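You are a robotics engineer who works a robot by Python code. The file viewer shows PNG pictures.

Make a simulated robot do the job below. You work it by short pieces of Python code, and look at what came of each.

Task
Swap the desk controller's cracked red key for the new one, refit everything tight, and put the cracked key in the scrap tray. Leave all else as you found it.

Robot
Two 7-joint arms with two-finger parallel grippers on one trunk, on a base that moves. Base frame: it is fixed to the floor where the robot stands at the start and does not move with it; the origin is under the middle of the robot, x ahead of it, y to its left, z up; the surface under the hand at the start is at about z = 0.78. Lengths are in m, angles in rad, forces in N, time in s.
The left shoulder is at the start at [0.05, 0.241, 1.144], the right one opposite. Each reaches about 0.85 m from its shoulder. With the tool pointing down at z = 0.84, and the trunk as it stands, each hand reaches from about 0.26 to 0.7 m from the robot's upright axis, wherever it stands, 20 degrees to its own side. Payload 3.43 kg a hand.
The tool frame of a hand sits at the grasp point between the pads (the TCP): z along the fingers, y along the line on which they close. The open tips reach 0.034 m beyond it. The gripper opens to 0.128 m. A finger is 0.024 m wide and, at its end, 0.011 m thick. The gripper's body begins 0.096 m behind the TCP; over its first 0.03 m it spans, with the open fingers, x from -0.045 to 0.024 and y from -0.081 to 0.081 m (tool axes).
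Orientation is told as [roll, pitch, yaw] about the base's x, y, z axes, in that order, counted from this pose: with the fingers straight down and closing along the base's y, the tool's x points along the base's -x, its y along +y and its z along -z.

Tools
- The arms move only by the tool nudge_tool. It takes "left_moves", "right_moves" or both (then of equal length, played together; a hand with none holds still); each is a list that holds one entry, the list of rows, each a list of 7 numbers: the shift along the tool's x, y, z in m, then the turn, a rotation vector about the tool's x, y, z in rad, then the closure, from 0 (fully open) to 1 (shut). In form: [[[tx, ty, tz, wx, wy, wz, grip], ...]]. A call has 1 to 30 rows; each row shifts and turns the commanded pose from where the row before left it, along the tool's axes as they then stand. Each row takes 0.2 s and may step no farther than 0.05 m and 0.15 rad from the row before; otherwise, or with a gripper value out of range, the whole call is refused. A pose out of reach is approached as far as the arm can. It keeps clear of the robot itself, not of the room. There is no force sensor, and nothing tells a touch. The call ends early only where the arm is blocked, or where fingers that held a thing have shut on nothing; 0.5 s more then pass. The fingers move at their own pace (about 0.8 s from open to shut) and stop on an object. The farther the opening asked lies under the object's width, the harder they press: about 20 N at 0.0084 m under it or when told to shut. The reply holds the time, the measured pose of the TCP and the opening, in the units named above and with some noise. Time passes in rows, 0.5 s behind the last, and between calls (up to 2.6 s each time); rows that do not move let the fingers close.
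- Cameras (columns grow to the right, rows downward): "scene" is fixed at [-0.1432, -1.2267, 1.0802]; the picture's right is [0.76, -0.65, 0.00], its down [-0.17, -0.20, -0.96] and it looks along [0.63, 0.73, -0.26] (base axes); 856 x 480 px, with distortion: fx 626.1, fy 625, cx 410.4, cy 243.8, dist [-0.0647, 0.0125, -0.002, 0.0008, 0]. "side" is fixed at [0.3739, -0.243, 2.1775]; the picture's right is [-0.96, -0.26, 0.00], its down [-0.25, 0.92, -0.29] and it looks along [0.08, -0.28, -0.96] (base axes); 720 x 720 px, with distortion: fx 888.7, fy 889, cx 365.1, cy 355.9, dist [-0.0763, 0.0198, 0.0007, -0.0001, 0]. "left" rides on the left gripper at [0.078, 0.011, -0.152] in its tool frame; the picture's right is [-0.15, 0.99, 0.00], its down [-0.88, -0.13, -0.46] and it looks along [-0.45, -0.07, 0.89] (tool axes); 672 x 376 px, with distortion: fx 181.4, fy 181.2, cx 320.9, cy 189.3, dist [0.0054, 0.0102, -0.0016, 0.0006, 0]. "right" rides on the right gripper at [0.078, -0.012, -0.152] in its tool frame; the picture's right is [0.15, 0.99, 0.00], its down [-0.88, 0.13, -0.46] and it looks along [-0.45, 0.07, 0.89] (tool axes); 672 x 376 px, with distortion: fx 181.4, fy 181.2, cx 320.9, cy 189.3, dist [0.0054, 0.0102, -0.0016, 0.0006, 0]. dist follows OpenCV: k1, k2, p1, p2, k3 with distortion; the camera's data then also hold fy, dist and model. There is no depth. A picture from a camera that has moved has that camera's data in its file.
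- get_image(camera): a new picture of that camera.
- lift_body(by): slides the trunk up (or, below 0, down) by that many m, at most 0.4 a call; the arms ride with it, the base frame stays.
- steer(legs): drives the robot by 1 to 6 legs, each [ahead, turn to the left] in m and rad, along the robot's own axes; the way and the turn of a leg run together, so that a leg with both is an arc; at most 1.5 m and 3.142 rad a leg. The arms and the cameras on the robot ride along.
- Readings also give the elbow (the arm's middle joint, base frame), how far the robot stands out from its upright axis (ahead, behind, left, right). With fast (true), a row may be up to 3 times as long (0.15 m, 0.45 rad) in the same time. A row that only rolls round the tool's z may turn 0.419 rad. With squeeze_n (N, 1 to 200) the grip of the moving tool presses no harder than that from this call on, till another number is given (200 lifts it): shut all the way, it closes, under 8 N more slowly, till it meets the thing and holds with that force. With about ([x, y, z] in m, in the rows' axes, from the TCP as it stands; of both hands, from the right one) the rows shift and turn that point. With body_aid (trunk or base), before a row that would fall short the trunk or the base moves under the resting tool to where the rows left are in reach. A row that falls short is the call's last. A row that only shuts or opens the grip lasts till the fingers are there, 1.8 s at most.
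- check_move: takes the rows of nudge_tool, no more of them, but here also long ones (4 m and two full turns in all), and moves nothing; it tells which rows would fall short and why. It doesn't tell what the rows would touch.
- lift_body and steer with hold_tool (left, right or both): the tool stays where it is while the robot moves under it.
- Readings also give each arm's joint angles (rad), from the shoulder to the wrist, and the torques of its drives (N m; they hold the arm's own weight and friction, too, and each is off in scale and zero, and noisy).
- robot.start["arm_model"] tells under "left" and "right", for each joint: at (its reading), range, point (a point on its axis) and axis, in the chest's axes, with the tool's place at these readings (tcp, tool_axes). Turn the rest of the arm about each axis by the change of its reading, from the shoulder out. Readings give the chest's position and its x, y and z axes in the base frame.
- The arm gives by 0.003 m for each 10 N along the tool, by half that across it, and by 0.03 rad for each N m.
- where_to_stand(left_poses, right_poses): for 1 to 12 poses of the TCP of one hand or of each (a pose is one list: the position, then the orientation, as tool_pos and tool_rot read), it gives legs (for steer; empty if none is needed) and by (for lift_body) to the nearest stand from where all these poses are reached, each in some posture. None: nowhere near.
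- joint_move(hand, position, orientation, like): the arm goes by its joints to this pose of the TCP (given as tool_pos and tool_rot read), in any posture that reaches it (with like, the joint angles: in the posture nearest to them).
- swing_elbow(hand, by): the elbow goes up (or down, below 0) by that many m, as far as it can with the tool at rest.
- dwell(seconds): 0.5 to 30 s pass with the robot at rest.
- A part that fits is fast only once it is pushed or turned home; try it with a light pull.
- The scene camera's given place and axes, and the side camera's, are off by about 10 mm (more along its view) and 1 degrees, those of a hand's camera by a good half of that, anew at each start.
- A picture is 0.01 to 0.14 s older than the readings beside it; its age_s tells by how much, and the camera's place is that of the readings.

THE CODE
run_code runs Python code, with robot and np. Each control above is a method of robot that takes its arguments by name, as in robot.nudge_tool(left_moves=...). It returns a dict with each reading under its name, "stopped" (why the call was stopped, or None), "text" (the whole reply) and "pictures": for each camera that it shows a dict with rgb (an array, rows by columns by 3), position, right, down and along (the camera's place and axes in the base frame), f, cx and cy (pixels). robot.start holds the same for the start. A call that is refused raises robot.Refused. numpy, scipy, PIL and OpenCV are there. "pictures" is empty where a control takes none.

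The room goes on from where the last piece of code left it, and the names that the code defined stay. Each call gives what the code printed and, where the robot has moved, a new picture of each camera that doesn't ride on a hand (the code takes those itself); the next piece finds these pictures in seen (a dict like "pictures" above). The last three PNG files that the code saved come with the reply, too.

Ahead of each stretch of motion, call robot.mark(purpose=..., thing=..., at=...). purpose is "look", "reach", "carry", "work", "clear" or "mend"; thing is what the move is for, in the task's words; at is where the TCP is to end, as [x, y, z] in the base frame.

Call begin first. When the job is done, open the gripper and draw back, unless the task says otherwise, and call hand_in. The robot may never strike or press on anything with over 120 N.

Request:
begin()

```text
The code runs in /workdir/runs/start0.
time_s: 0.0
left_tool_pos: [0.4398, -0.0154, 1.0457]
left_tool_rot: [0.001, 0.001, 0.001]
left_opening: 0.1279
left_joint angles: [1.824, 0.143, -1.461, 1.431, -1.339, 1.747, -1.817]
left_joint torques: [14.57, 0.08, 6.76, -0.87, -0.12, 0.05, 0.09]
left_elbow: [0.3482, 0.265, 1.2255]
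right_tool_pos: [0.3438, -0.5047, 1.0293]
right_tool_rot: [0.0, 0.0, -0.001]
right_opening: 0.128
right_joint angles: [0.527, 1.557, -0.124, 1.792, 1.653, -1.967, 0.244]
right_joint torques: [5.67, 10.74, 6.17, 0.06, -0.01, 0.02, 0.03]
right_elbow: [0.0729, -0.5519, 1.1486]
trunk travel left (down, up): [-0.316, 0.085]
robot x, y, heading: [-0.0016, -0.0026, 0.002]
stands out: [0.485, 0.28, 0.324, 0.605]
chest position: [-0.0004, -0.0002, 1.1452]
chest axes: [[1.0, 0.0, 0.0], [0.0, 1.0, 0.0], [0.0, 0.0, 1.0]]
at 0 s; pictures: scene, side
```

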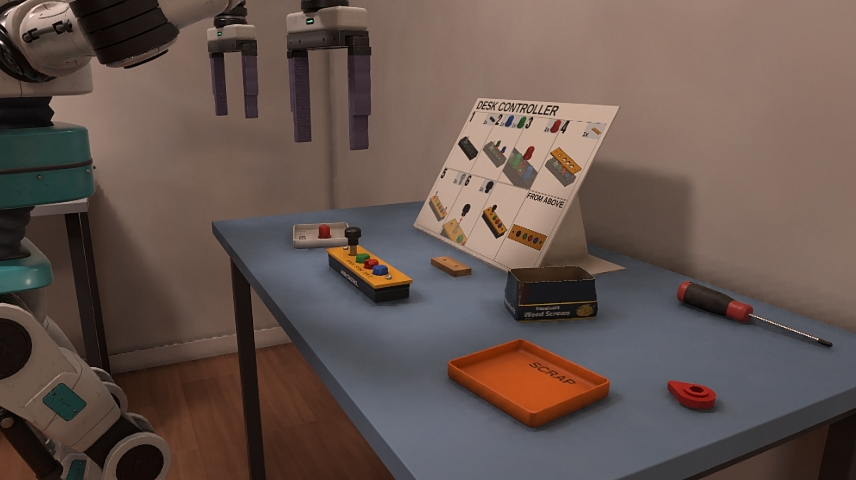

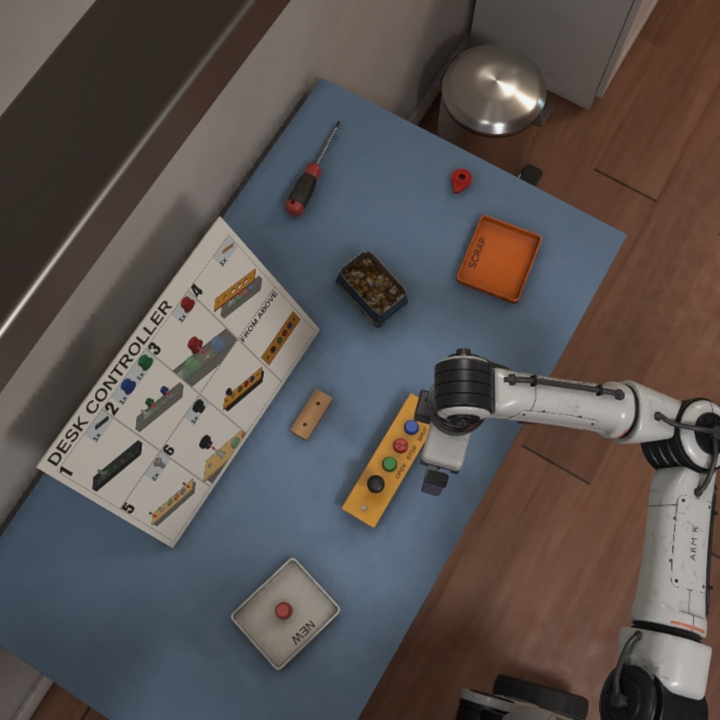

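```python
from PIL import Image
import cv2
print(robot.start.keys())
print(robot.start['arm_model'])
P=robot.start['pictures']
for k,v in P.items():
    print(k,{a:b for a,b in v.items() if a!='rgb'})
def crop(img,box,s,name):
    im=Image.fromarray(img).crop(box); im=im.resize((int(im.width*s),int(im.height*s)),Image.LANCZOS); im.save(name)
crop(P['side']['rgb'],(30,200,330,560),3.5,'a.png')
crop(P['scene']['rgb'],(400,90,640,290),5,'b.png')
r=robot.get_image(camera='right')
print(r.keys())
Image.fromarray(r['pictures']['right']['rgb']).resize((1344,752),Image.LANCZOS).save('c.png')
```

```text
dict_keys(['stopped', 'text', 'time_s', 'left_tool_pos', 'left_tool_rot', 'left_opening', 'left_joint angles', 'left_joint torques', 'left_elbow', 'right_tool_pos', 'right_tool_rot', 'right_opening', 'right_joint angles', 'right_joint torques', 'right_elbow', 'trunk travel left (down, up)', 'robot x, y, heading', 'stands out', 'chest position', 'chest axes', 'pictures', 'arm_model'])
{'left': {'at': [1.82404, 0.14259, -1.45997, 1.43152, -1.33919, 1.74707, -1.81741], 'range': [[-1.15192, 2.96706], [-0.40143, 2.56563], [-2.56563, 2.56563], [0.03491, 2.51327], [-2.86234, 2.86234], [-2.00713, 2.00713], [-3.00197, 3.00197]], 'point': [[0.05, 0.1768, 0.0], [0.05, 0.2412, 0.0], [0.1391, 0.2544, 0.0231], [0.3493, 0.2655, 0.0797], [0.3911, 0.1794, 0.1011], [0.4402, -0.0153, 0.1369], [0.4402, -0.0153, 0.0819]], 'axis': [[0.0, -1.0, 0.0], [-0.2505, 0.0, 0.9681], [-0.9583, -0.1421, -0.2479], [0.2641, -0.1094, -0.9583], [-0.241, 0.9545, -0.1754], [0.9696, 0.2447, -0.0002], [0.0002, 0.0001, 1.0]], 'slides': [False, False, False, False, False, False, False], 'tcp': [0.4402, -0.0153, -0.0991], 'tool_axes': [[-1.0, -0.0006, 0.0002], [-0.0006, 1.0, -0.0001], [-0.0002, -0.0001, -1.0]]}, 'right': {'at':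 [0.52761, 1.55701, -0.12392, 1.79333, 1.65248, -1.96664, 0.24417], 'range': [[-1.15192, 2.96706], [-0.40143, 2.56563], [-2.56563, 2.56563], [0.03491, 2.51327], [-2.86234, 2.86234], [-2.00713, 2.00713], [-3.00197, 3.00197]], 'point': [[0.05, -0.1767, 0.0], [0.05, -0.2411, 0.0], [0.0506, -0.3341, -0.0011], [0.0705, -0.5511, 0.0042], [0.1607, -0.5492, 0.0427], [0.3434, -0.5039, 0.1214], [0.3434, -0.5039, 0.0664]], 'axis': [[0.0, -1.0, 0.0], [-0.864, 0.0, -0.5035], [0.0069, -0.9999, -0.0119], [-0.3927, -0.0136, 0.9196], [0.8954, 0.2223, 0.3857], [0.241, -0.9705, -0.0002], [0.0002, 0.0003, -1.0]], 'slides': [False, False, False, False, False, False, False], 'tcp': [0.3434, -0.5038, -0.1146], 'tool_axes': [[-1.0, 0.0007, -0.0002], [0.0007, 1.0, 0.0003], [0.0002, 0.0003, -1.0]]}}
scene {'position': array([-0.1432, -1.2267,  1.0802]), 'right': array([ 0.7584, -0.6518,  0.    ]), 'down': array([-0.171, -0.199, -0.965]), 'along': array([ 0.6289,  0.7318, -0.2624]), 'f': 626.1, 'cx': 410.4, 'cy': 243.8, 'fy': 625.0, 'dist': array([-0.0647,  0.0125, -0.002 ,  0.0008,  0.    ]), 'model': 'radial', 'age_s': 0.108}
right {'position': array([ 0.2653, -0.5161,  1.1832]), 'right': array([-1.463e-01,  9.892e-01, -1.000e-04]), 'down': array([0.8808, 0.1304, 0.455 ]), 'along': array([ 0.4501,  0.0665, -0.8905]), 'f': 181.4, 'cx': 320.9, 'cy': 189.3, 'fy': 181.2, 'dist': array([ 0.0054,  0.0102, -0.0016,  0.0006,  0.    ]), 'model': 'radial', 'age_s': 0.103}
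left {'position': array([ 0.3623, -0.0046,  1.1975]), 'right': array([ 0.1462,  0.9892, -0.0012]), 'down': array([ 0.8809, -0.1297,  0.4552]), 'along': array([ 0.4502, -0.0676, -0.8904]), 'f': 181.4, 'cx': 320.9, 'cy': 189.3, 'fy': 181.2, 'dist': array([ 0.0054,  0.0102, -0.0016,  0.0006,  0.    ]), 'model': 'radial', 'age_s': 0.106}
side {'position': array([ 0.3739, -0.243 ,  2.1775]), 'right': array([-0.9647, -0.2635,  0.    ]), 'down': array([-0.2525,  0.9245, -0.2855]), 'along': array([ 0.0752, -0.2754, -0.9584]), 'f': 888.7, 'cx': 365.1, 'cy': 355.9, 'fy': 889.0, 'dist': array([-0.0763,  0.0198,  0.0007, -0.0001,  0.    ]), 'model': 'radial', 'age_s': 0.093}
dict_keys(['stopped', 'text', 'taken', 'pictures'])
at 0 s; pictures: a.png, b.png, c.png
```

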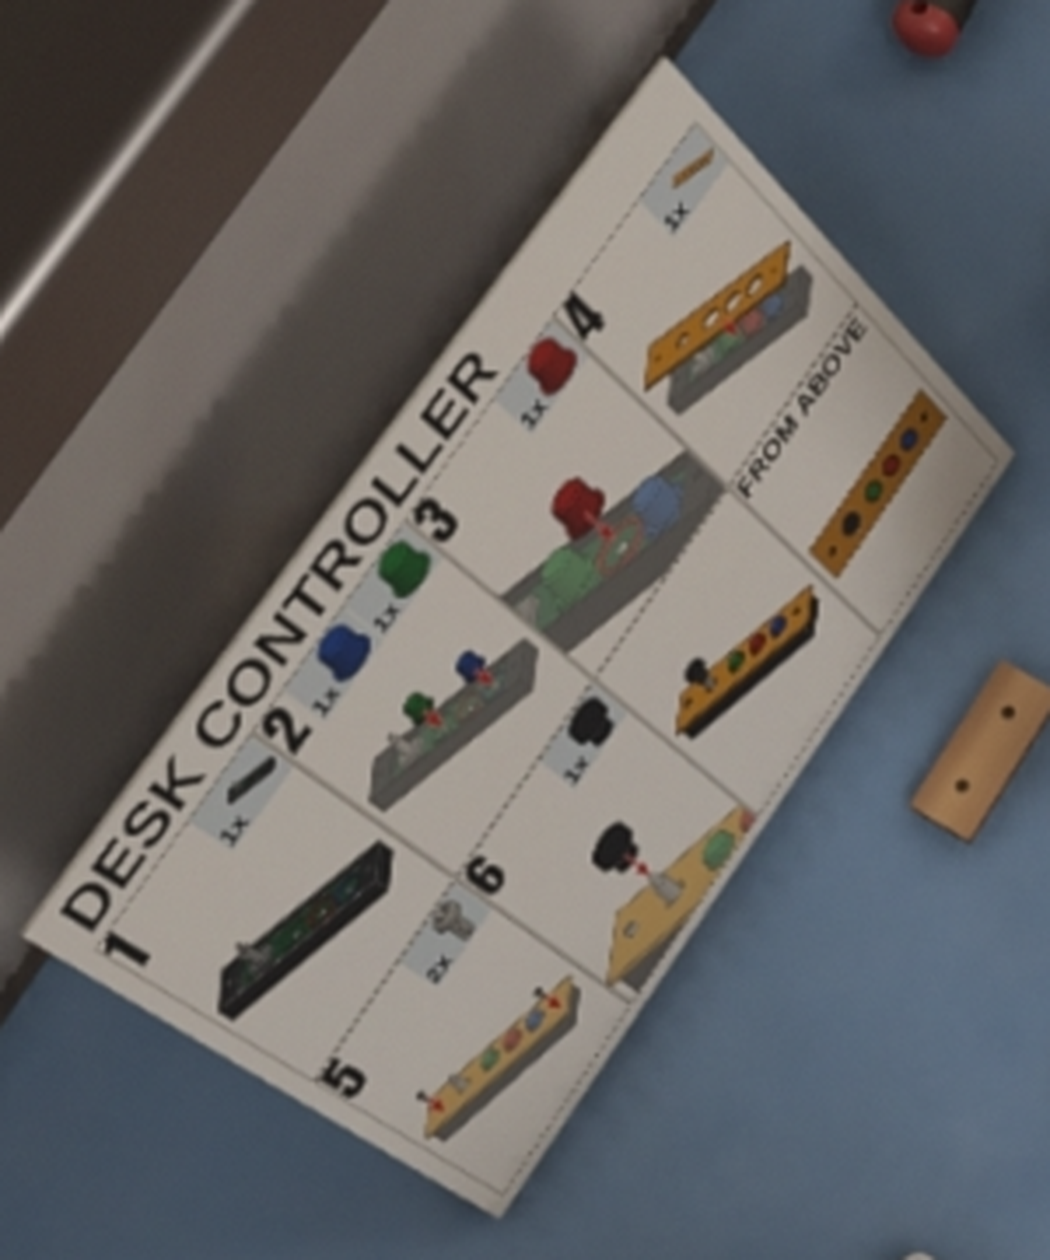

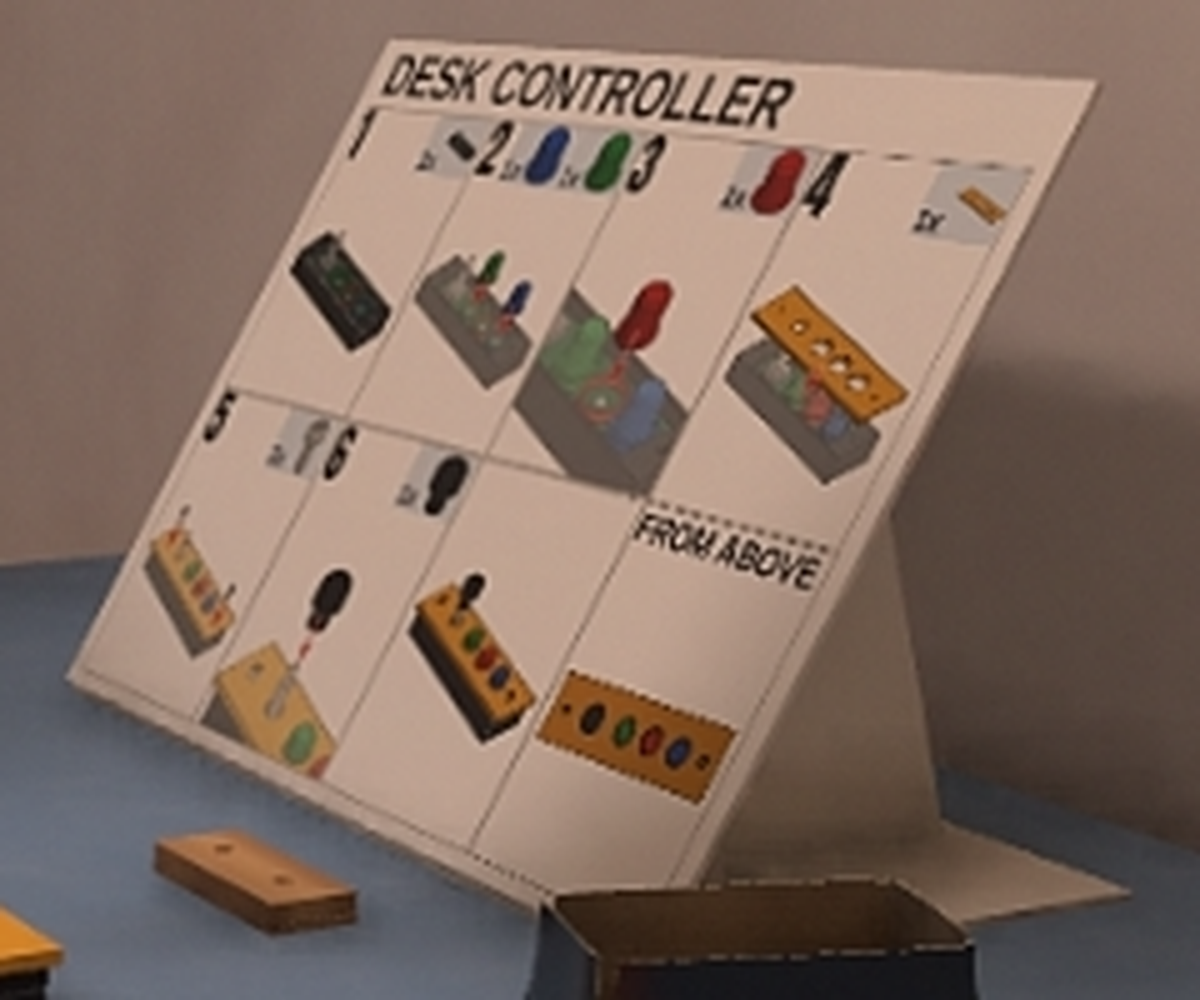

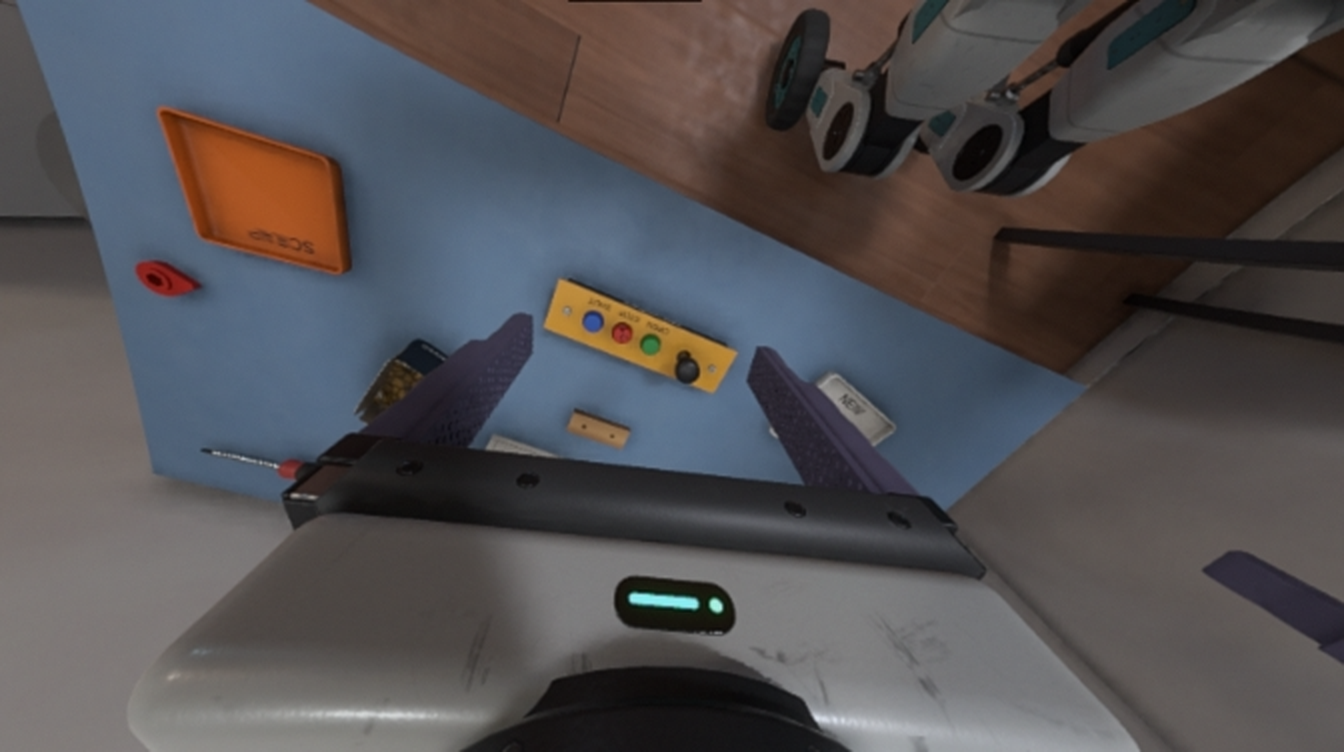

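```python
crop(P['scene']['rgb'],(280,205,490,315),6,'a.png')
crop(P['scene']['rgb'],(650,265,856,425),6,'b.png')
crop(P['side']['rgb'],(270,370,470,550),6,'c.png')
```

```text
at 0 s; pictures: a.png, b.png, c.png
```

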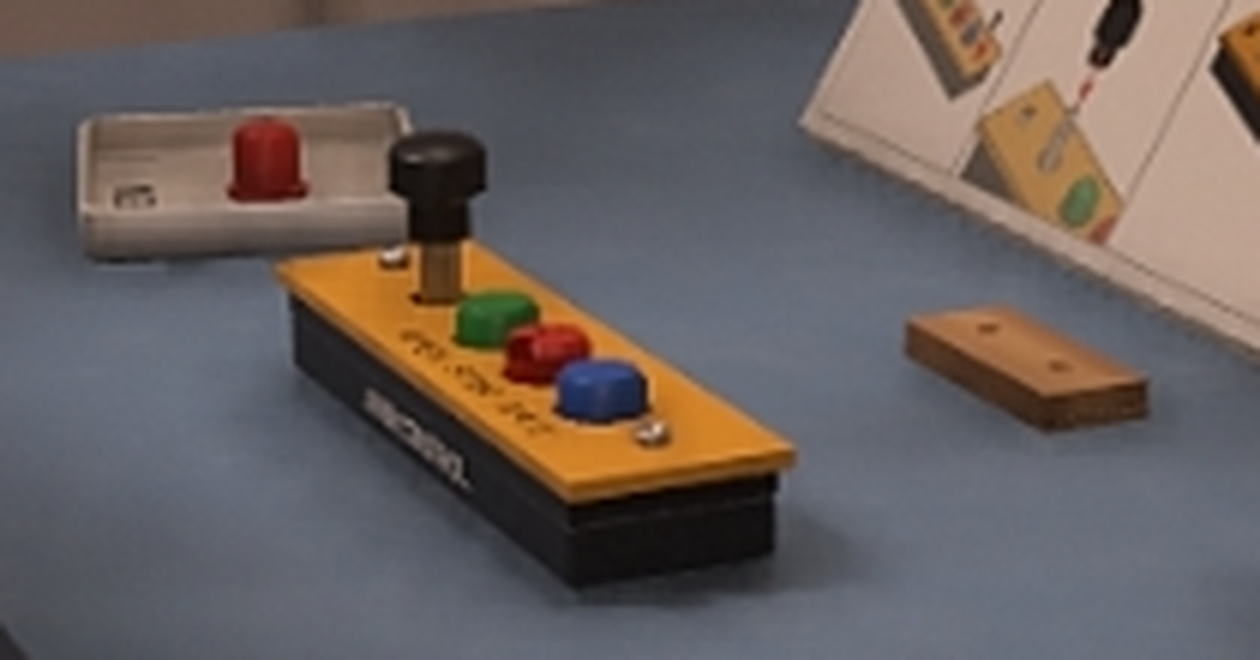

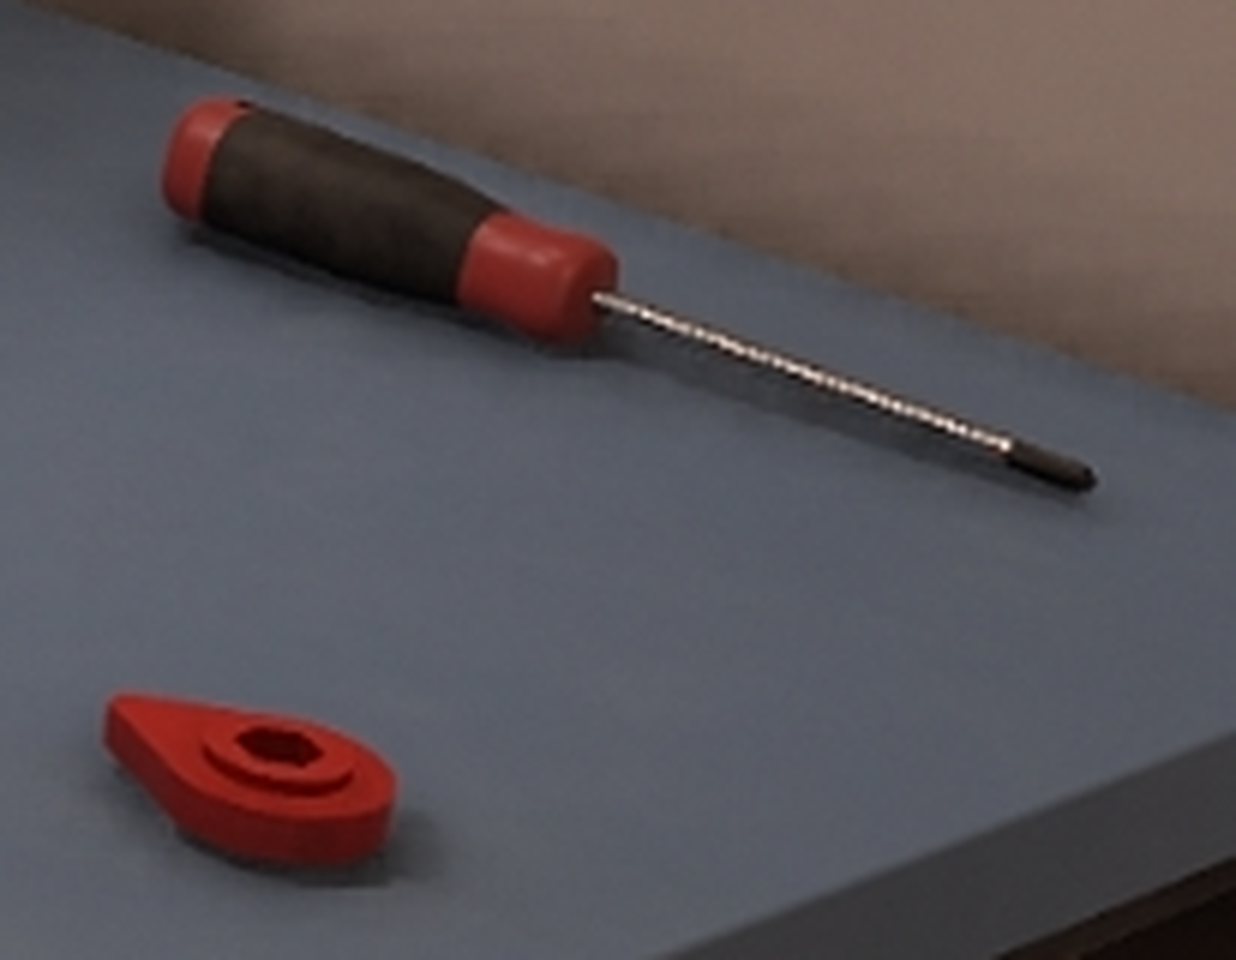

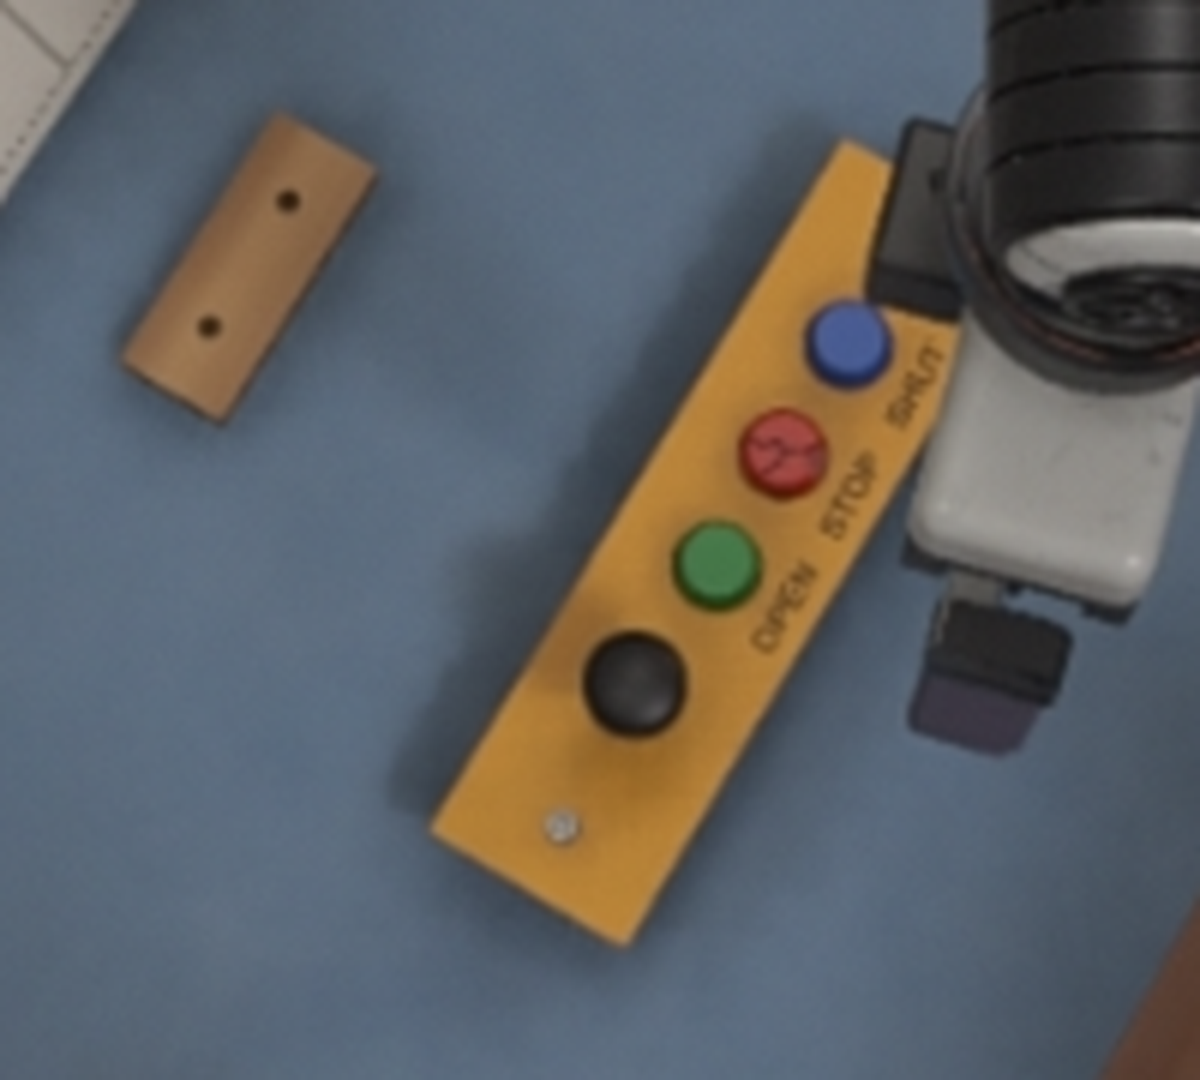

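```python
crop(P['side']['rgb'],(270,100,490,240),6,'a.png')
crop(P['side']['rgb'],(220,545,360,680),6,'b.png')
Image.fromarray(P['left']['rgb']).resize((1344,752),Image.LANCZOS).save('c.png')
```

```text
at 0 s; pictures: a.png, b.png, c.png
```

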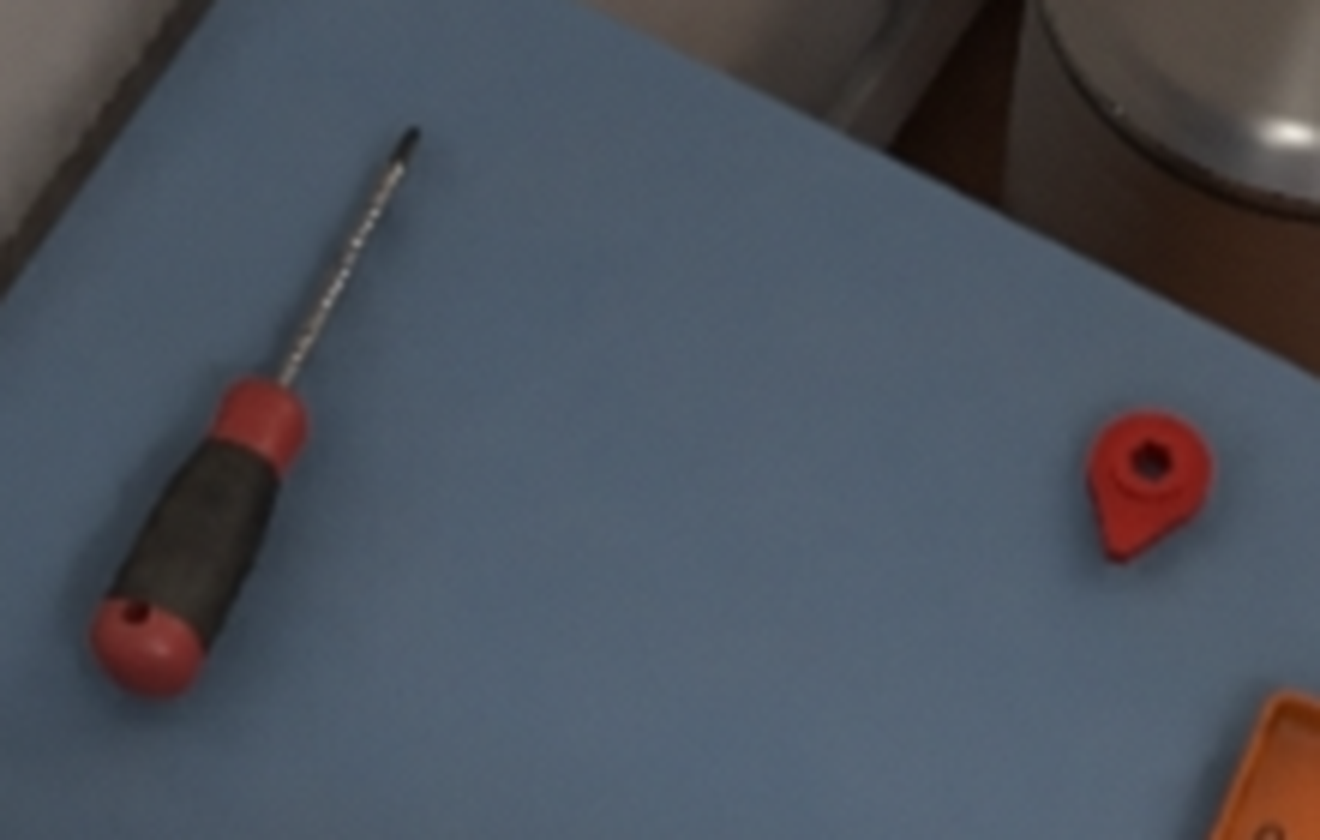

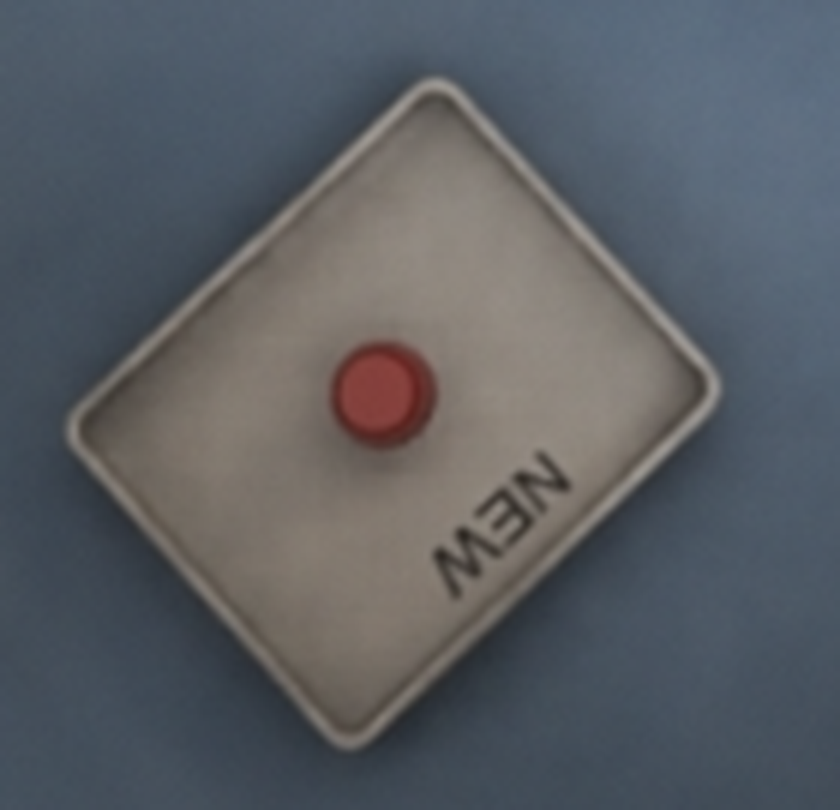

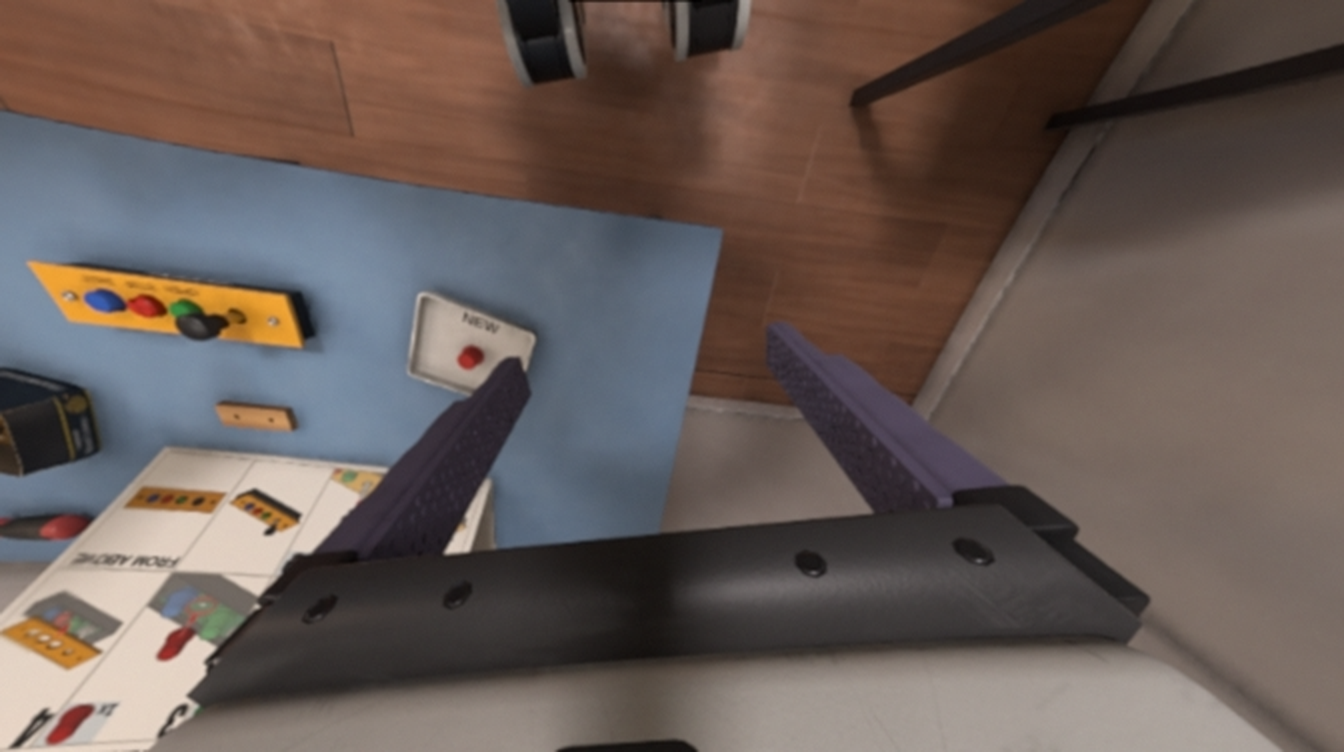

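```python
import time
from scipy.spatial.transform import Rotation as Rot
from scipy.optimize import least_squares
np.set_printoptions(precision=4,suppress=True,linewidth=160)
def camRt(c):
    R=np.stack([c['right'],c['down'],c['along']],1); U,_,V=np.linalg.svd(R); return U@V,np.array(c['position'],float)
def Kof(c): return np.array([[c['f'],0,c['cx']],[0,c['fy'],c['cy']],[0,0,1.]])
def proj(c,X,Rt=None):
    R,t=Rt if Rt is not None else camRt(c)
    X=np.atleast_2d(X); Y=(X-t)@R
    x=Y[:,0]/Y[:,2]; y=Y[:,1]/Y[:,2]; k1,k2,p1,p2,k3=c['dist']; r2=x*x+y*y
    g=1+k1*r2+k2*r2**2+k3*r2**3
    xd=x*g+2*p1*x*y+p2*(r2+2*x*x); yd=y*g+p1*(r2+2*y*y)+2*p2*x*y
    return np.stack([c['f']*xd+c['cx'],c['fy']*yd+c['cy']],1)
def ray(c,uv,Rt=None):
    R,t=Rt if Rt is not None else camRt(c)
    p=cv2.undistortPointsIter(np.array([[uv]],float),Kof(c),np.array(c['dist']),None,None,(3,100,1e-10))[0,0]
    d=R@np.array([p[0],p[1],1]); return t,d/np.linalg.norm(d)
def onz(c,uv,z,Rt=None):
    t,d=ray(c,uv,Rt); return t+d*(z-t[2])/d[2]
def tri(rays):
    A=np.zeros((3,3));b=np.zeros(3)
    for t,d in rays:
        M=np.eye(3)-np.outer(d,d);A+=M;b+=M@t
    X=np.linalg.solve(A,b)
    return X,[round(float(np.linalg.norm(np.cross(X-t,d)))*1000,1) for t,d in rays]
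def U(x0,y0,s,x,y): return (x0+x/s-0.5,y0+y/s-0.5)
sc=lambda x,y:U(280,205,6,x,y); sd=lambda x,y:U(270,370,6,x,y); hh=lambda x,y:U(0,0,2,x,y)
obs0={
 'screwA':{'scene':sc(393,255),'side':sd(561,826),'right':hh(712,369),'left':hh(273,322)},
 'screwB':{'scene':sc(652,430),'right':hh(567,311),'left':hh(69,297)},
 'pAn':{'scene':sc(274,264),'side':sd(626,948),'right':hh(738,351),'left':hh(291,293)},
 'pAf':{'side':sd(430,830),'right':hh(714,393),'left':hh(304,348)},
 'pBn':{'scene':sc(571,489),'right':hh(558,278),'left':hh(27,261)},
 'pBf':{'scene':sc(797,450),'side':sd(846,137),'right':hh(544,327),'left':hh(68,322)},
 'h1':{'scene':sc(989,328),'side':sd(209,326),'right':hh(613,435),'left':hh(271,420)},
 'h2':{'scene':sc(1060,366),'side':sd(288,201),'right':hh(584,427),'left':hh(235,417)},
 'red':{'scene':sc(547,336),'side':sd(784,450),'right':hh(622,334)},
 'new':{'scene':sc(266,124),'side':U(220,545,6,377,392),'left':hh(467,359)},
 'knob':{'scene':sc(438,143),'side':sd(635,683),'right':hh(687,371)},
 'tip':{'scene':U(650,265,6,1098,482),'side':U(270,100,6,417,127),'right':hh(201,450)},
 'ptr':{'scene':U(650,265,6,280,747),'side':U(270,100,6,1150,458),'right':hh(154,279)},
 'tc1':{'scene':(212,221),'left':hh(722,229)},
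 'card':{'scene':U(400,90,5,67,680),'side':U(30,200,3.5,500,1217)},
 'cardT1':{'scene':U(400,90,5,390,40),'side':U(30,200,3.5,24,937)},
 'cardT2':{'scene':U(400,90,5,1098,80),'side':U(30,200,3.5,665,57)},
 'neck':{'scene':U(650,265,6,595,297),'side':U(270,100,6,283,388)},
}
X0={}
for k,o in obs0.items():
    X,e=tri([ray(P[c],uv) for c,uv in o.items()]); X0[k]=X; print(k,X,e)
for n,uv in dict(tabNR=(626,236),tabFR=(323,78),tabN=(358,719),scrap=(499,258),box=(371,288),butt=(293,213)).items(): print(n,onz(P['side'],uv,0.78))
```

```text
screwA [ 0.4238 -0.4096  0.8126] [8.0, 8.4, 5.3, 9.5]
screwB [ 0.3789 -0.58    0.815 ] [9.0, 5.0, 6.9]
pAn [ 0.4003 -0.3838  0.8059] [5.0, 7.5, 5.9, 6.0]
pAf [ 0.4564 -0.3987  0.8166] [8.2, 5.8, 4.9]
pBn [ 0.3463 -0.5914  0.8105] [8.7, 6.3, 6.4]
pBf [ 0.4002 -0.6018  0.8126] [9.0, 7.0, 5.2, 9.7]
h1 [ 0.5481 -0.5126  0.7921] [8.3, 5.9, 1.7, 10.1]
h2 [ 0.5376 -0.5509  0.7934] [9.3, 6.3, 3.5, 9.9]
red [ 0.3942 -0.5142  0.8139] [2.7, 5.2, 7.7]
new [ 0.4981 -0.2282  0.8032] [5.8, 5.2, 8.7]
knob [ 0.4141 -0.4418  0.8453] [2.4, 5.4, 7.6]
tip [ 0.6495 -1.0525  0.7845] [2.8, 6.0, 7.5]
ptr [ 0.4146 -0.9999  0.7914] [2.2, 7.1, 8.1]
tc1 [0.4041 0.0777 0.7671] [5.4, 5.4]
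card [ 0.6907 -0.2664  0.7743] [1.4, 1.4]
cardT1 [ 0.835  -0.3089  1.0348] [4.2, 4.2]
cardT2 [ 0.7137 -0.7123  1.0378] [3.2, 3.2]
neck [ 0.6559 -0.9553  0.7904] [1.3, 1.3]
tabNR [ 0.1065 -0.9712  0.78  ]
tabFR [ 0.6971 -1.1349  0.78  ]
tabN [ 0.3462 -0.1018  0.78  ]
scrap [ 0.3096 -0.8723  0.78  ]
box [ 0.5054 -0.762   0.78  ]
butt [ 0.6717 -0.8603  0.78  ]
at 0 s; pictures: none, as the robot has not moved
```

```python
def grab(cam,n=8):
    ims=[];cs=[]
    for i in range(n):
        r=robot.get_image(camera=cam); c=r['pictures'][cam]; ims.append(c['rgb'].astype(np.float32)); cs.append(c)
    c=dict(cs[0]); c['rgbf']=np.mean(ims,0); c['rgb']=np.clip(c['rgbf']+.5,0,255).astype(np.uint8)
    for k in ('position','right','down','along'): 
        c[k+'_sd']=np.std([x[k] for x in cs],0); c[k]=np.mean([x[k] for x in cs],0)
    c['noise']=float(np.std(ims,0).mean()); c['text']=r['text']
    return c
t0=time.time()
A0={k:grab(k,12) for k in ('scene','side','left','right')}
print(time.time()-t0)
for k,c in A0.items(): print(k,c['noise'],c['position'],c['position_sd'],c['along_sd'],c['text'])
# rectify sheet
def rect(c,O,ex,ey,w,h,res):
    u,v=np.meshgrid(np.arange(int(w/res))*res,np.arange(int(h/res))*res)
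    X=O+u[...,None]*ex+v[...,None]*ey
    p=proj(c,X.reshape(-1,3),c.get('Rt')).reshape(u.shape+(2,)).astype(np.float32)
    return np.clip(cv2.remap(c['rgbf'],p[...,0],p[...,1],cv2.INTER_LANCZOS4),0,255).astype(np.uint8)
src=np.float32([U(30,200,3.5,24,937),U(30,200,3.5,665,57),U(30,200,3.5,1014,453),U(30,200,3.5,500,1217)])
H=cv2.getPerspectiveTransform(src,np.float32([[0,0],[1400,0],[1400,990],[0,990]]))
Image.fromarray(np.clip(cv2.warpPerspective(A0['side']['rgbf'],H,(1400,990),flags=cv2.INTER_LANCZOS4)*1.3,0,255).astype(np.uint8)).save('a.png')
crop(A0['scene']['rgb'],(0,0,400,480),2.5,'b.png')
for n,uv in dict(waist=(94,180),waist2=(88,130),hip=(52,270),knee=(127,400),wheel=(169,465),chest=(92,85)).items():
    t,d=ray(P['scene'],uv)
    print(n,[t+d*(y-t[1])/d[2] for y in (0,-0.1,-0.2)])
```

```text
26.725934505462646
scene 0.7159188985824585 [-0.1432 -1.2267  1.0802] [0. 0. 0.] [0. 0. 0.] taken
side 0.7163641452789307 [ 0.3739 -0.243   2.1775] [0. 0. 0.] [0. 0. 0.] taken
left 4.856770038604736 [ 0.3623 -0.0046  1.1975] [0. 0. 0.] [0. 0. 0.] taken
right 4.884103298187256 [ 0.2653 -0.5161  1.1832] [0. 0. 0.] [0. 0. 0.] taken
waist [array([-2.0767, -9.4276,  2.3069]), array([-1.9191, -8.7591,  2.2069]), array([-1.7615, -8.0905,  2.1069])]
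waist2 [array([ -3.978 , -17.4676,   2.3069]), array([ -3.6654, -16.1436,   2.2069]), array([ -3.3528, -14.8197,   2.1069])]
hip [array([-0.8581, -5.6785,  2.3069]), array([-0.7998, -5.3156,  2.2069]), array([-0.7415, -4.9527,  2.1069])]
knee [array([-0.7105, -3.5943,  2.3069]), array([-0.6642, -3.4013,  2.2069]), array([-0.618 , -3.2083,  2.1069])]
wheel [array([-0.6824, -3.0656,  2.3069]), array([-0.6385, -2.9157,  2.2069]), array([-0.5945, -2.7658,  2.1069])]
chest [array([ -26.8384, -108.4237,    2.3069]), array([-24.6622, -99.685 ,   2.2069]), array([-22.486 , -90.9464,   2.1069])]
at 0 s; pictures: a.png, b.png
```

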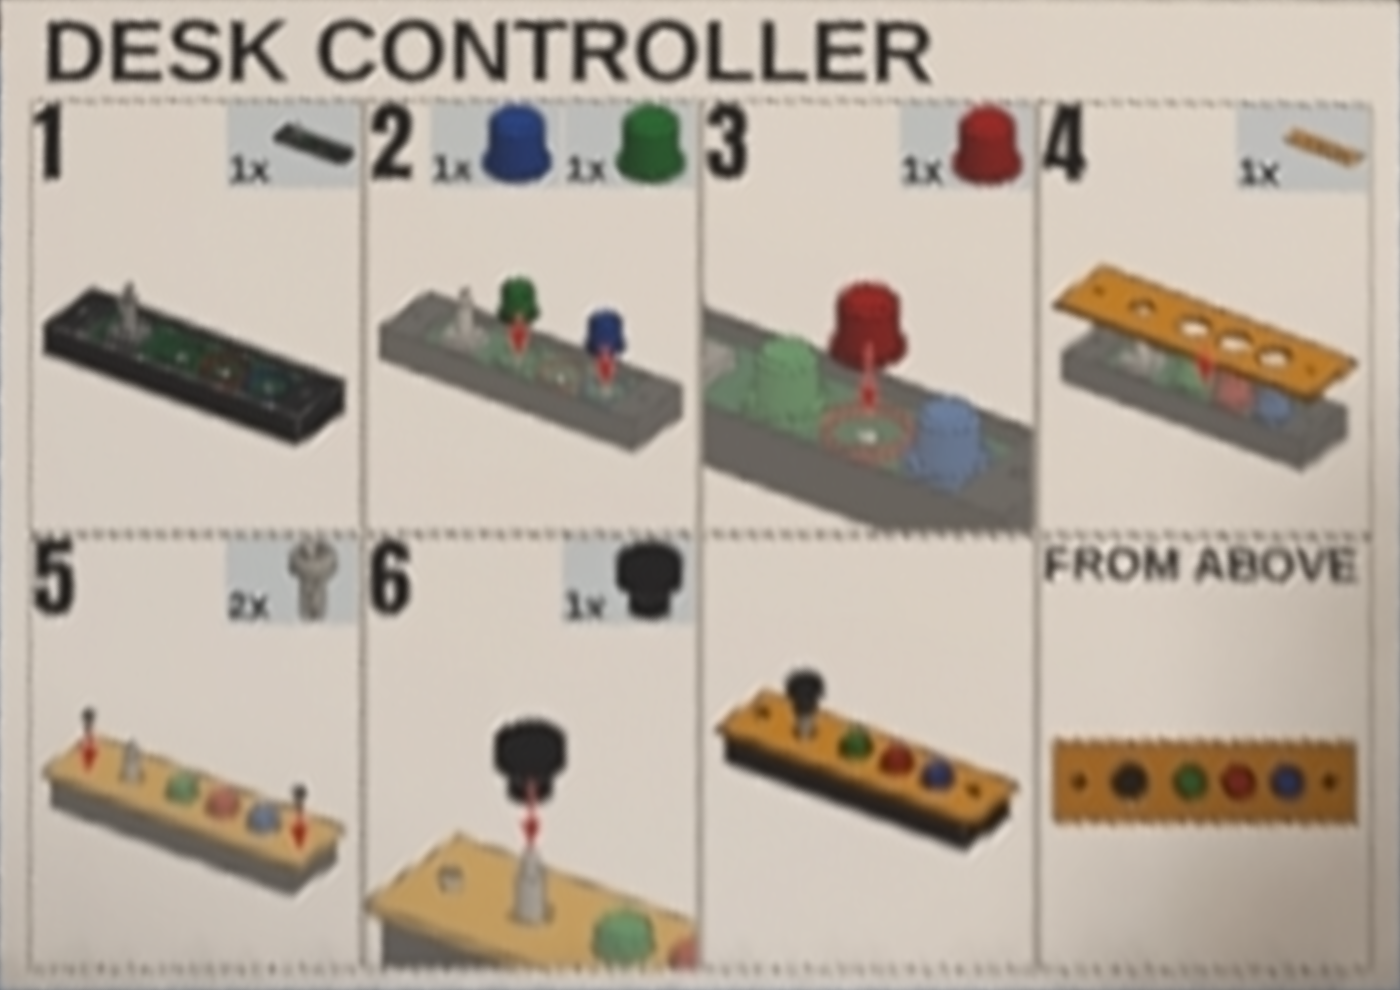

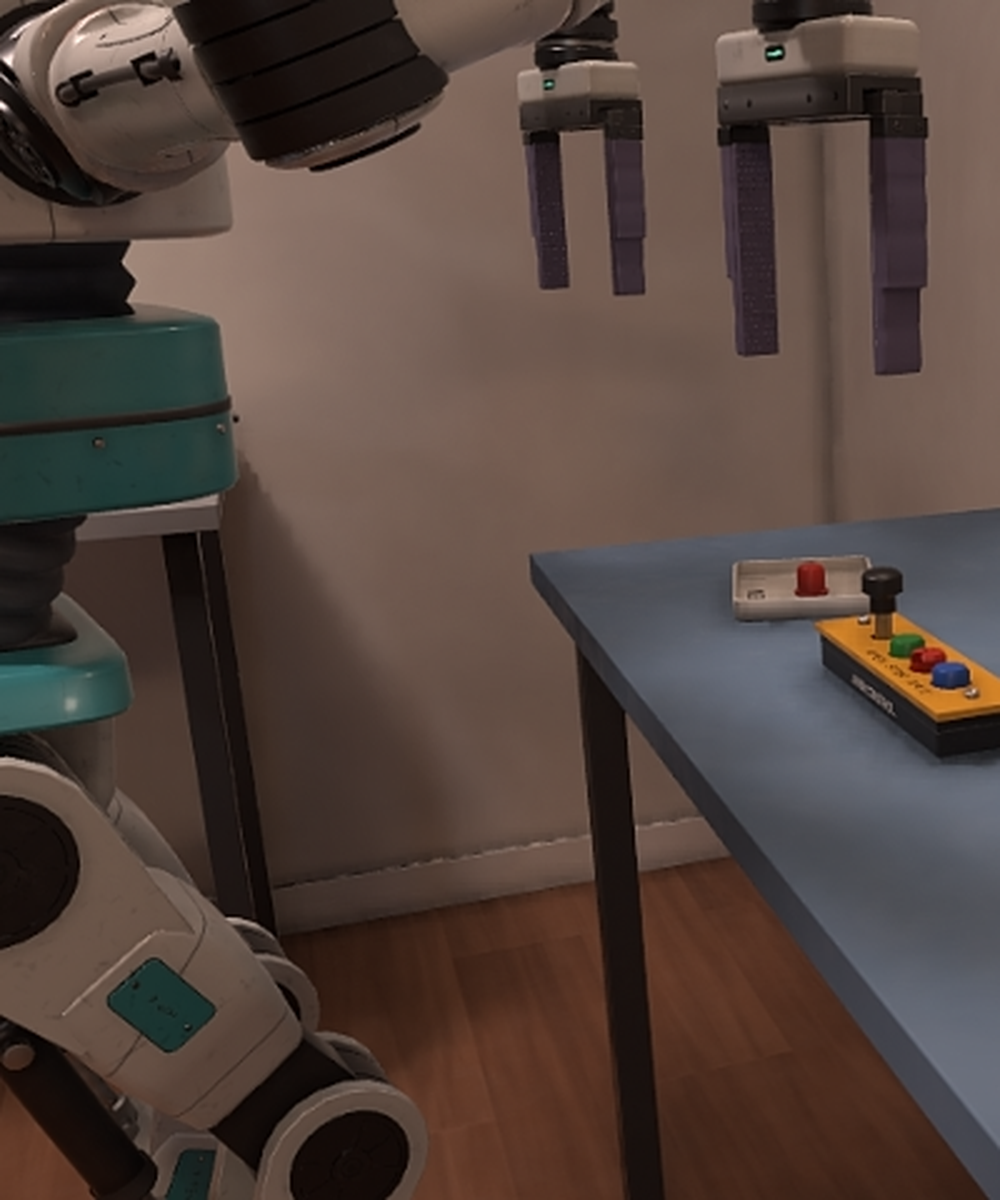

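```python
from PIL import ImageDraw
def zoom(c,x0,y0,w,h,s,gain=1.0,pts=None,grid=10,gamma=1.0):
    img=c['rgbf'] if 'rgbf' in c else c['rgb'].astype(np.float32)
    M=np.array([[1/s,0,x0-0.5+0.5/s],[0,1/s,y0-0.5+0.5/s]])
    o=cv2.warpAffine(img,M,(int(w*s),int(h*s)),flags=cv2.INTER_CUBIC|cv2.WARP_INVERSE_MAP)
    o=255*np.clip(o*gain/255,0,1)**gamma
    im=Image.fromarray(o.astype(np.uint8)); d=ImageDraw.Draw(im)
    if grid:
        for x in range(int(np.ceil(x0/grid))*grid,int(x0+w),grid):
            X=(x-x0+.5)*s; d.line([(X,0),(X,6)],fill=(255,255,0)); d.text((X+2,6),str(x),fill=(255,255,0))
        for y in range(int(np.ceil(y0/grid))*grid,int(y0+h),grid):
            Y=(y-y0+.5)*s; d.line([(0,Y),(6,Y)],fill=(255,255,0)); d.text((8,Y-5),str(y),fill=(255,255,0))
    if pts is not None:
        for p in np.atleast_2d(pts):
            X=(p[0]-x0+.5)*s-.5;Y=(p[1]-y0+.5)*s-.5; d.ellipse([X-1.5,Y-1.5,X+1.5,Y+1.5],fill=(0,255,0))
    return im
def tile(ims,name,cols=None):
    cols=cols or len(ims); w=max(i.width for i in ims); h=max(i.height for i in ims)
    o=Image.new('RGB',(w*cols,h*((len(ims)+cols-1)//cols)))
    for k,i in enumerate(ims): o.paste(i,((k%cols)*w,(k//cols)*h))
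    o.save(name)
R0=np.diag([-1.,1,-1])
def Rrpy(r): return Rot.from_euler('xyz',r).as_matrix()@R0
def rpyR(R): return Rot.from_matrix(R@R0.T).as_euler('xyz')
AM=robot.start['arm_model']
def fk(h,q,full=False):
    m=AM[h]; R=np.eye(3); t=np.zeros(3); pts=[];axs=[]
    for i in range(7):
        a=np.array(m['axis'][i]);a=a/np.linalg.norm(a); p=np.array(m['point'][i])
        pts.append(R@p+t); axs.append(R@a)
        Ri=cv2.Rodrigues(a*(q[i]-m['at'][i]))[0]
        t=t+R@(p-Ri@p); R=R@Ri
    tcp=R@np.array(m['tcp'])+t; Rt=R@np.array(m['tool_axes']).T
    return (tcp,Rt,np.array(pts),np.array(axs)) if full else (tcp,Rt)
S=robot.start
for h in ('left','right'):
    tcp,Rt=fk(h,AM[h]['at']); Rc,tc=camRt(P[h])
    print(h,Rt.T@(tc-tcp-np.array([0,0,1.145])),'\n',(Rt.T@Rc).T)
for n,uv in dict(waist=(94,180),waist2=(88,130),hip=(52,270),knee=(127,400),wheel=(169,465),chest=(92,85)).items():
    t,d=ray(P['scene'],uv)
    print(n,[t+d*(y-t[1])/d[1] for y in (0,-0.1,-0.2)])
def tips(op): return np.array([[sx*0.012,sy*(op/2+e),0.034] for sy in(-1,1) for e in (0,0.011) for sx in (-1,1)])
ims=[]
W={h:tips(0.128)@Rrpy(S[h+'_tool_rot']).T+S[h+'_tool_pos'] for h in('left','right')}
zoom(A0['scene'],205,100,175,60,8,1.5,proj(A0['scene'],np.vstack([W['left'],W['right']]))).save('a.png')
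tile([zoom(A0[h],235,145,175,60,8,1.5,proj(A0[h],W[h])) for h in ('left','right')],'b.png',1)
```

```text
left [ 0.0779  0.0107 -0.1516] 
 [[-0.1468  0.9892  0.0011]
 [-0.8807 -0.1302 -0.4554]
 [-0.4503 -0.0678  0.8903]]
right [ 0.0781 -0.0123 -0.1528] 
 [[ 0.147   0.9891  0.0004]
 [-0.8809  0.1311 -0.4548]
 [-0.4499  0.0665  0.8906]]
waist [array([0.146 , 0.    , 0.8967]), array([ 0.1224, -0.1   ,  0.9117]), array([ 0.0989, -0.2   ,  0.9266])]
waist2 [array([0.1465, 0.    , 0.9875]), array([ 0.1228, -0.1   ,  0.9951]), array([ 0.0992, -0.2   ,  1.0027])]
hip [array([0.0538, 0.    , 0.7422]), array([ 0.0377, -0.1   ,  0.7697]), array([ 0.0217, -0.2   ,  0.7973])]
knee [array([0.1507, 0.    , 0.4446]), array([ 0.1268, -0.1   ,  0.4964]), array([ 0.1028, -0.2   ,  0.5482])]
wheel [array([0.2165, 0.    , 0.2619]), array([ 0.1872, -0.1   ,  0.3286]), array([ 0.1579, -0.2   ,  0.3953])]
chest [array([0.1623, 0.    , 1.0662]), array([ 0.1374, -0.1   ,  1.0673]), array([ 0.1125, -0.2   ,  1.0685])]
at 0 s; pictures: a.png, b.png
```

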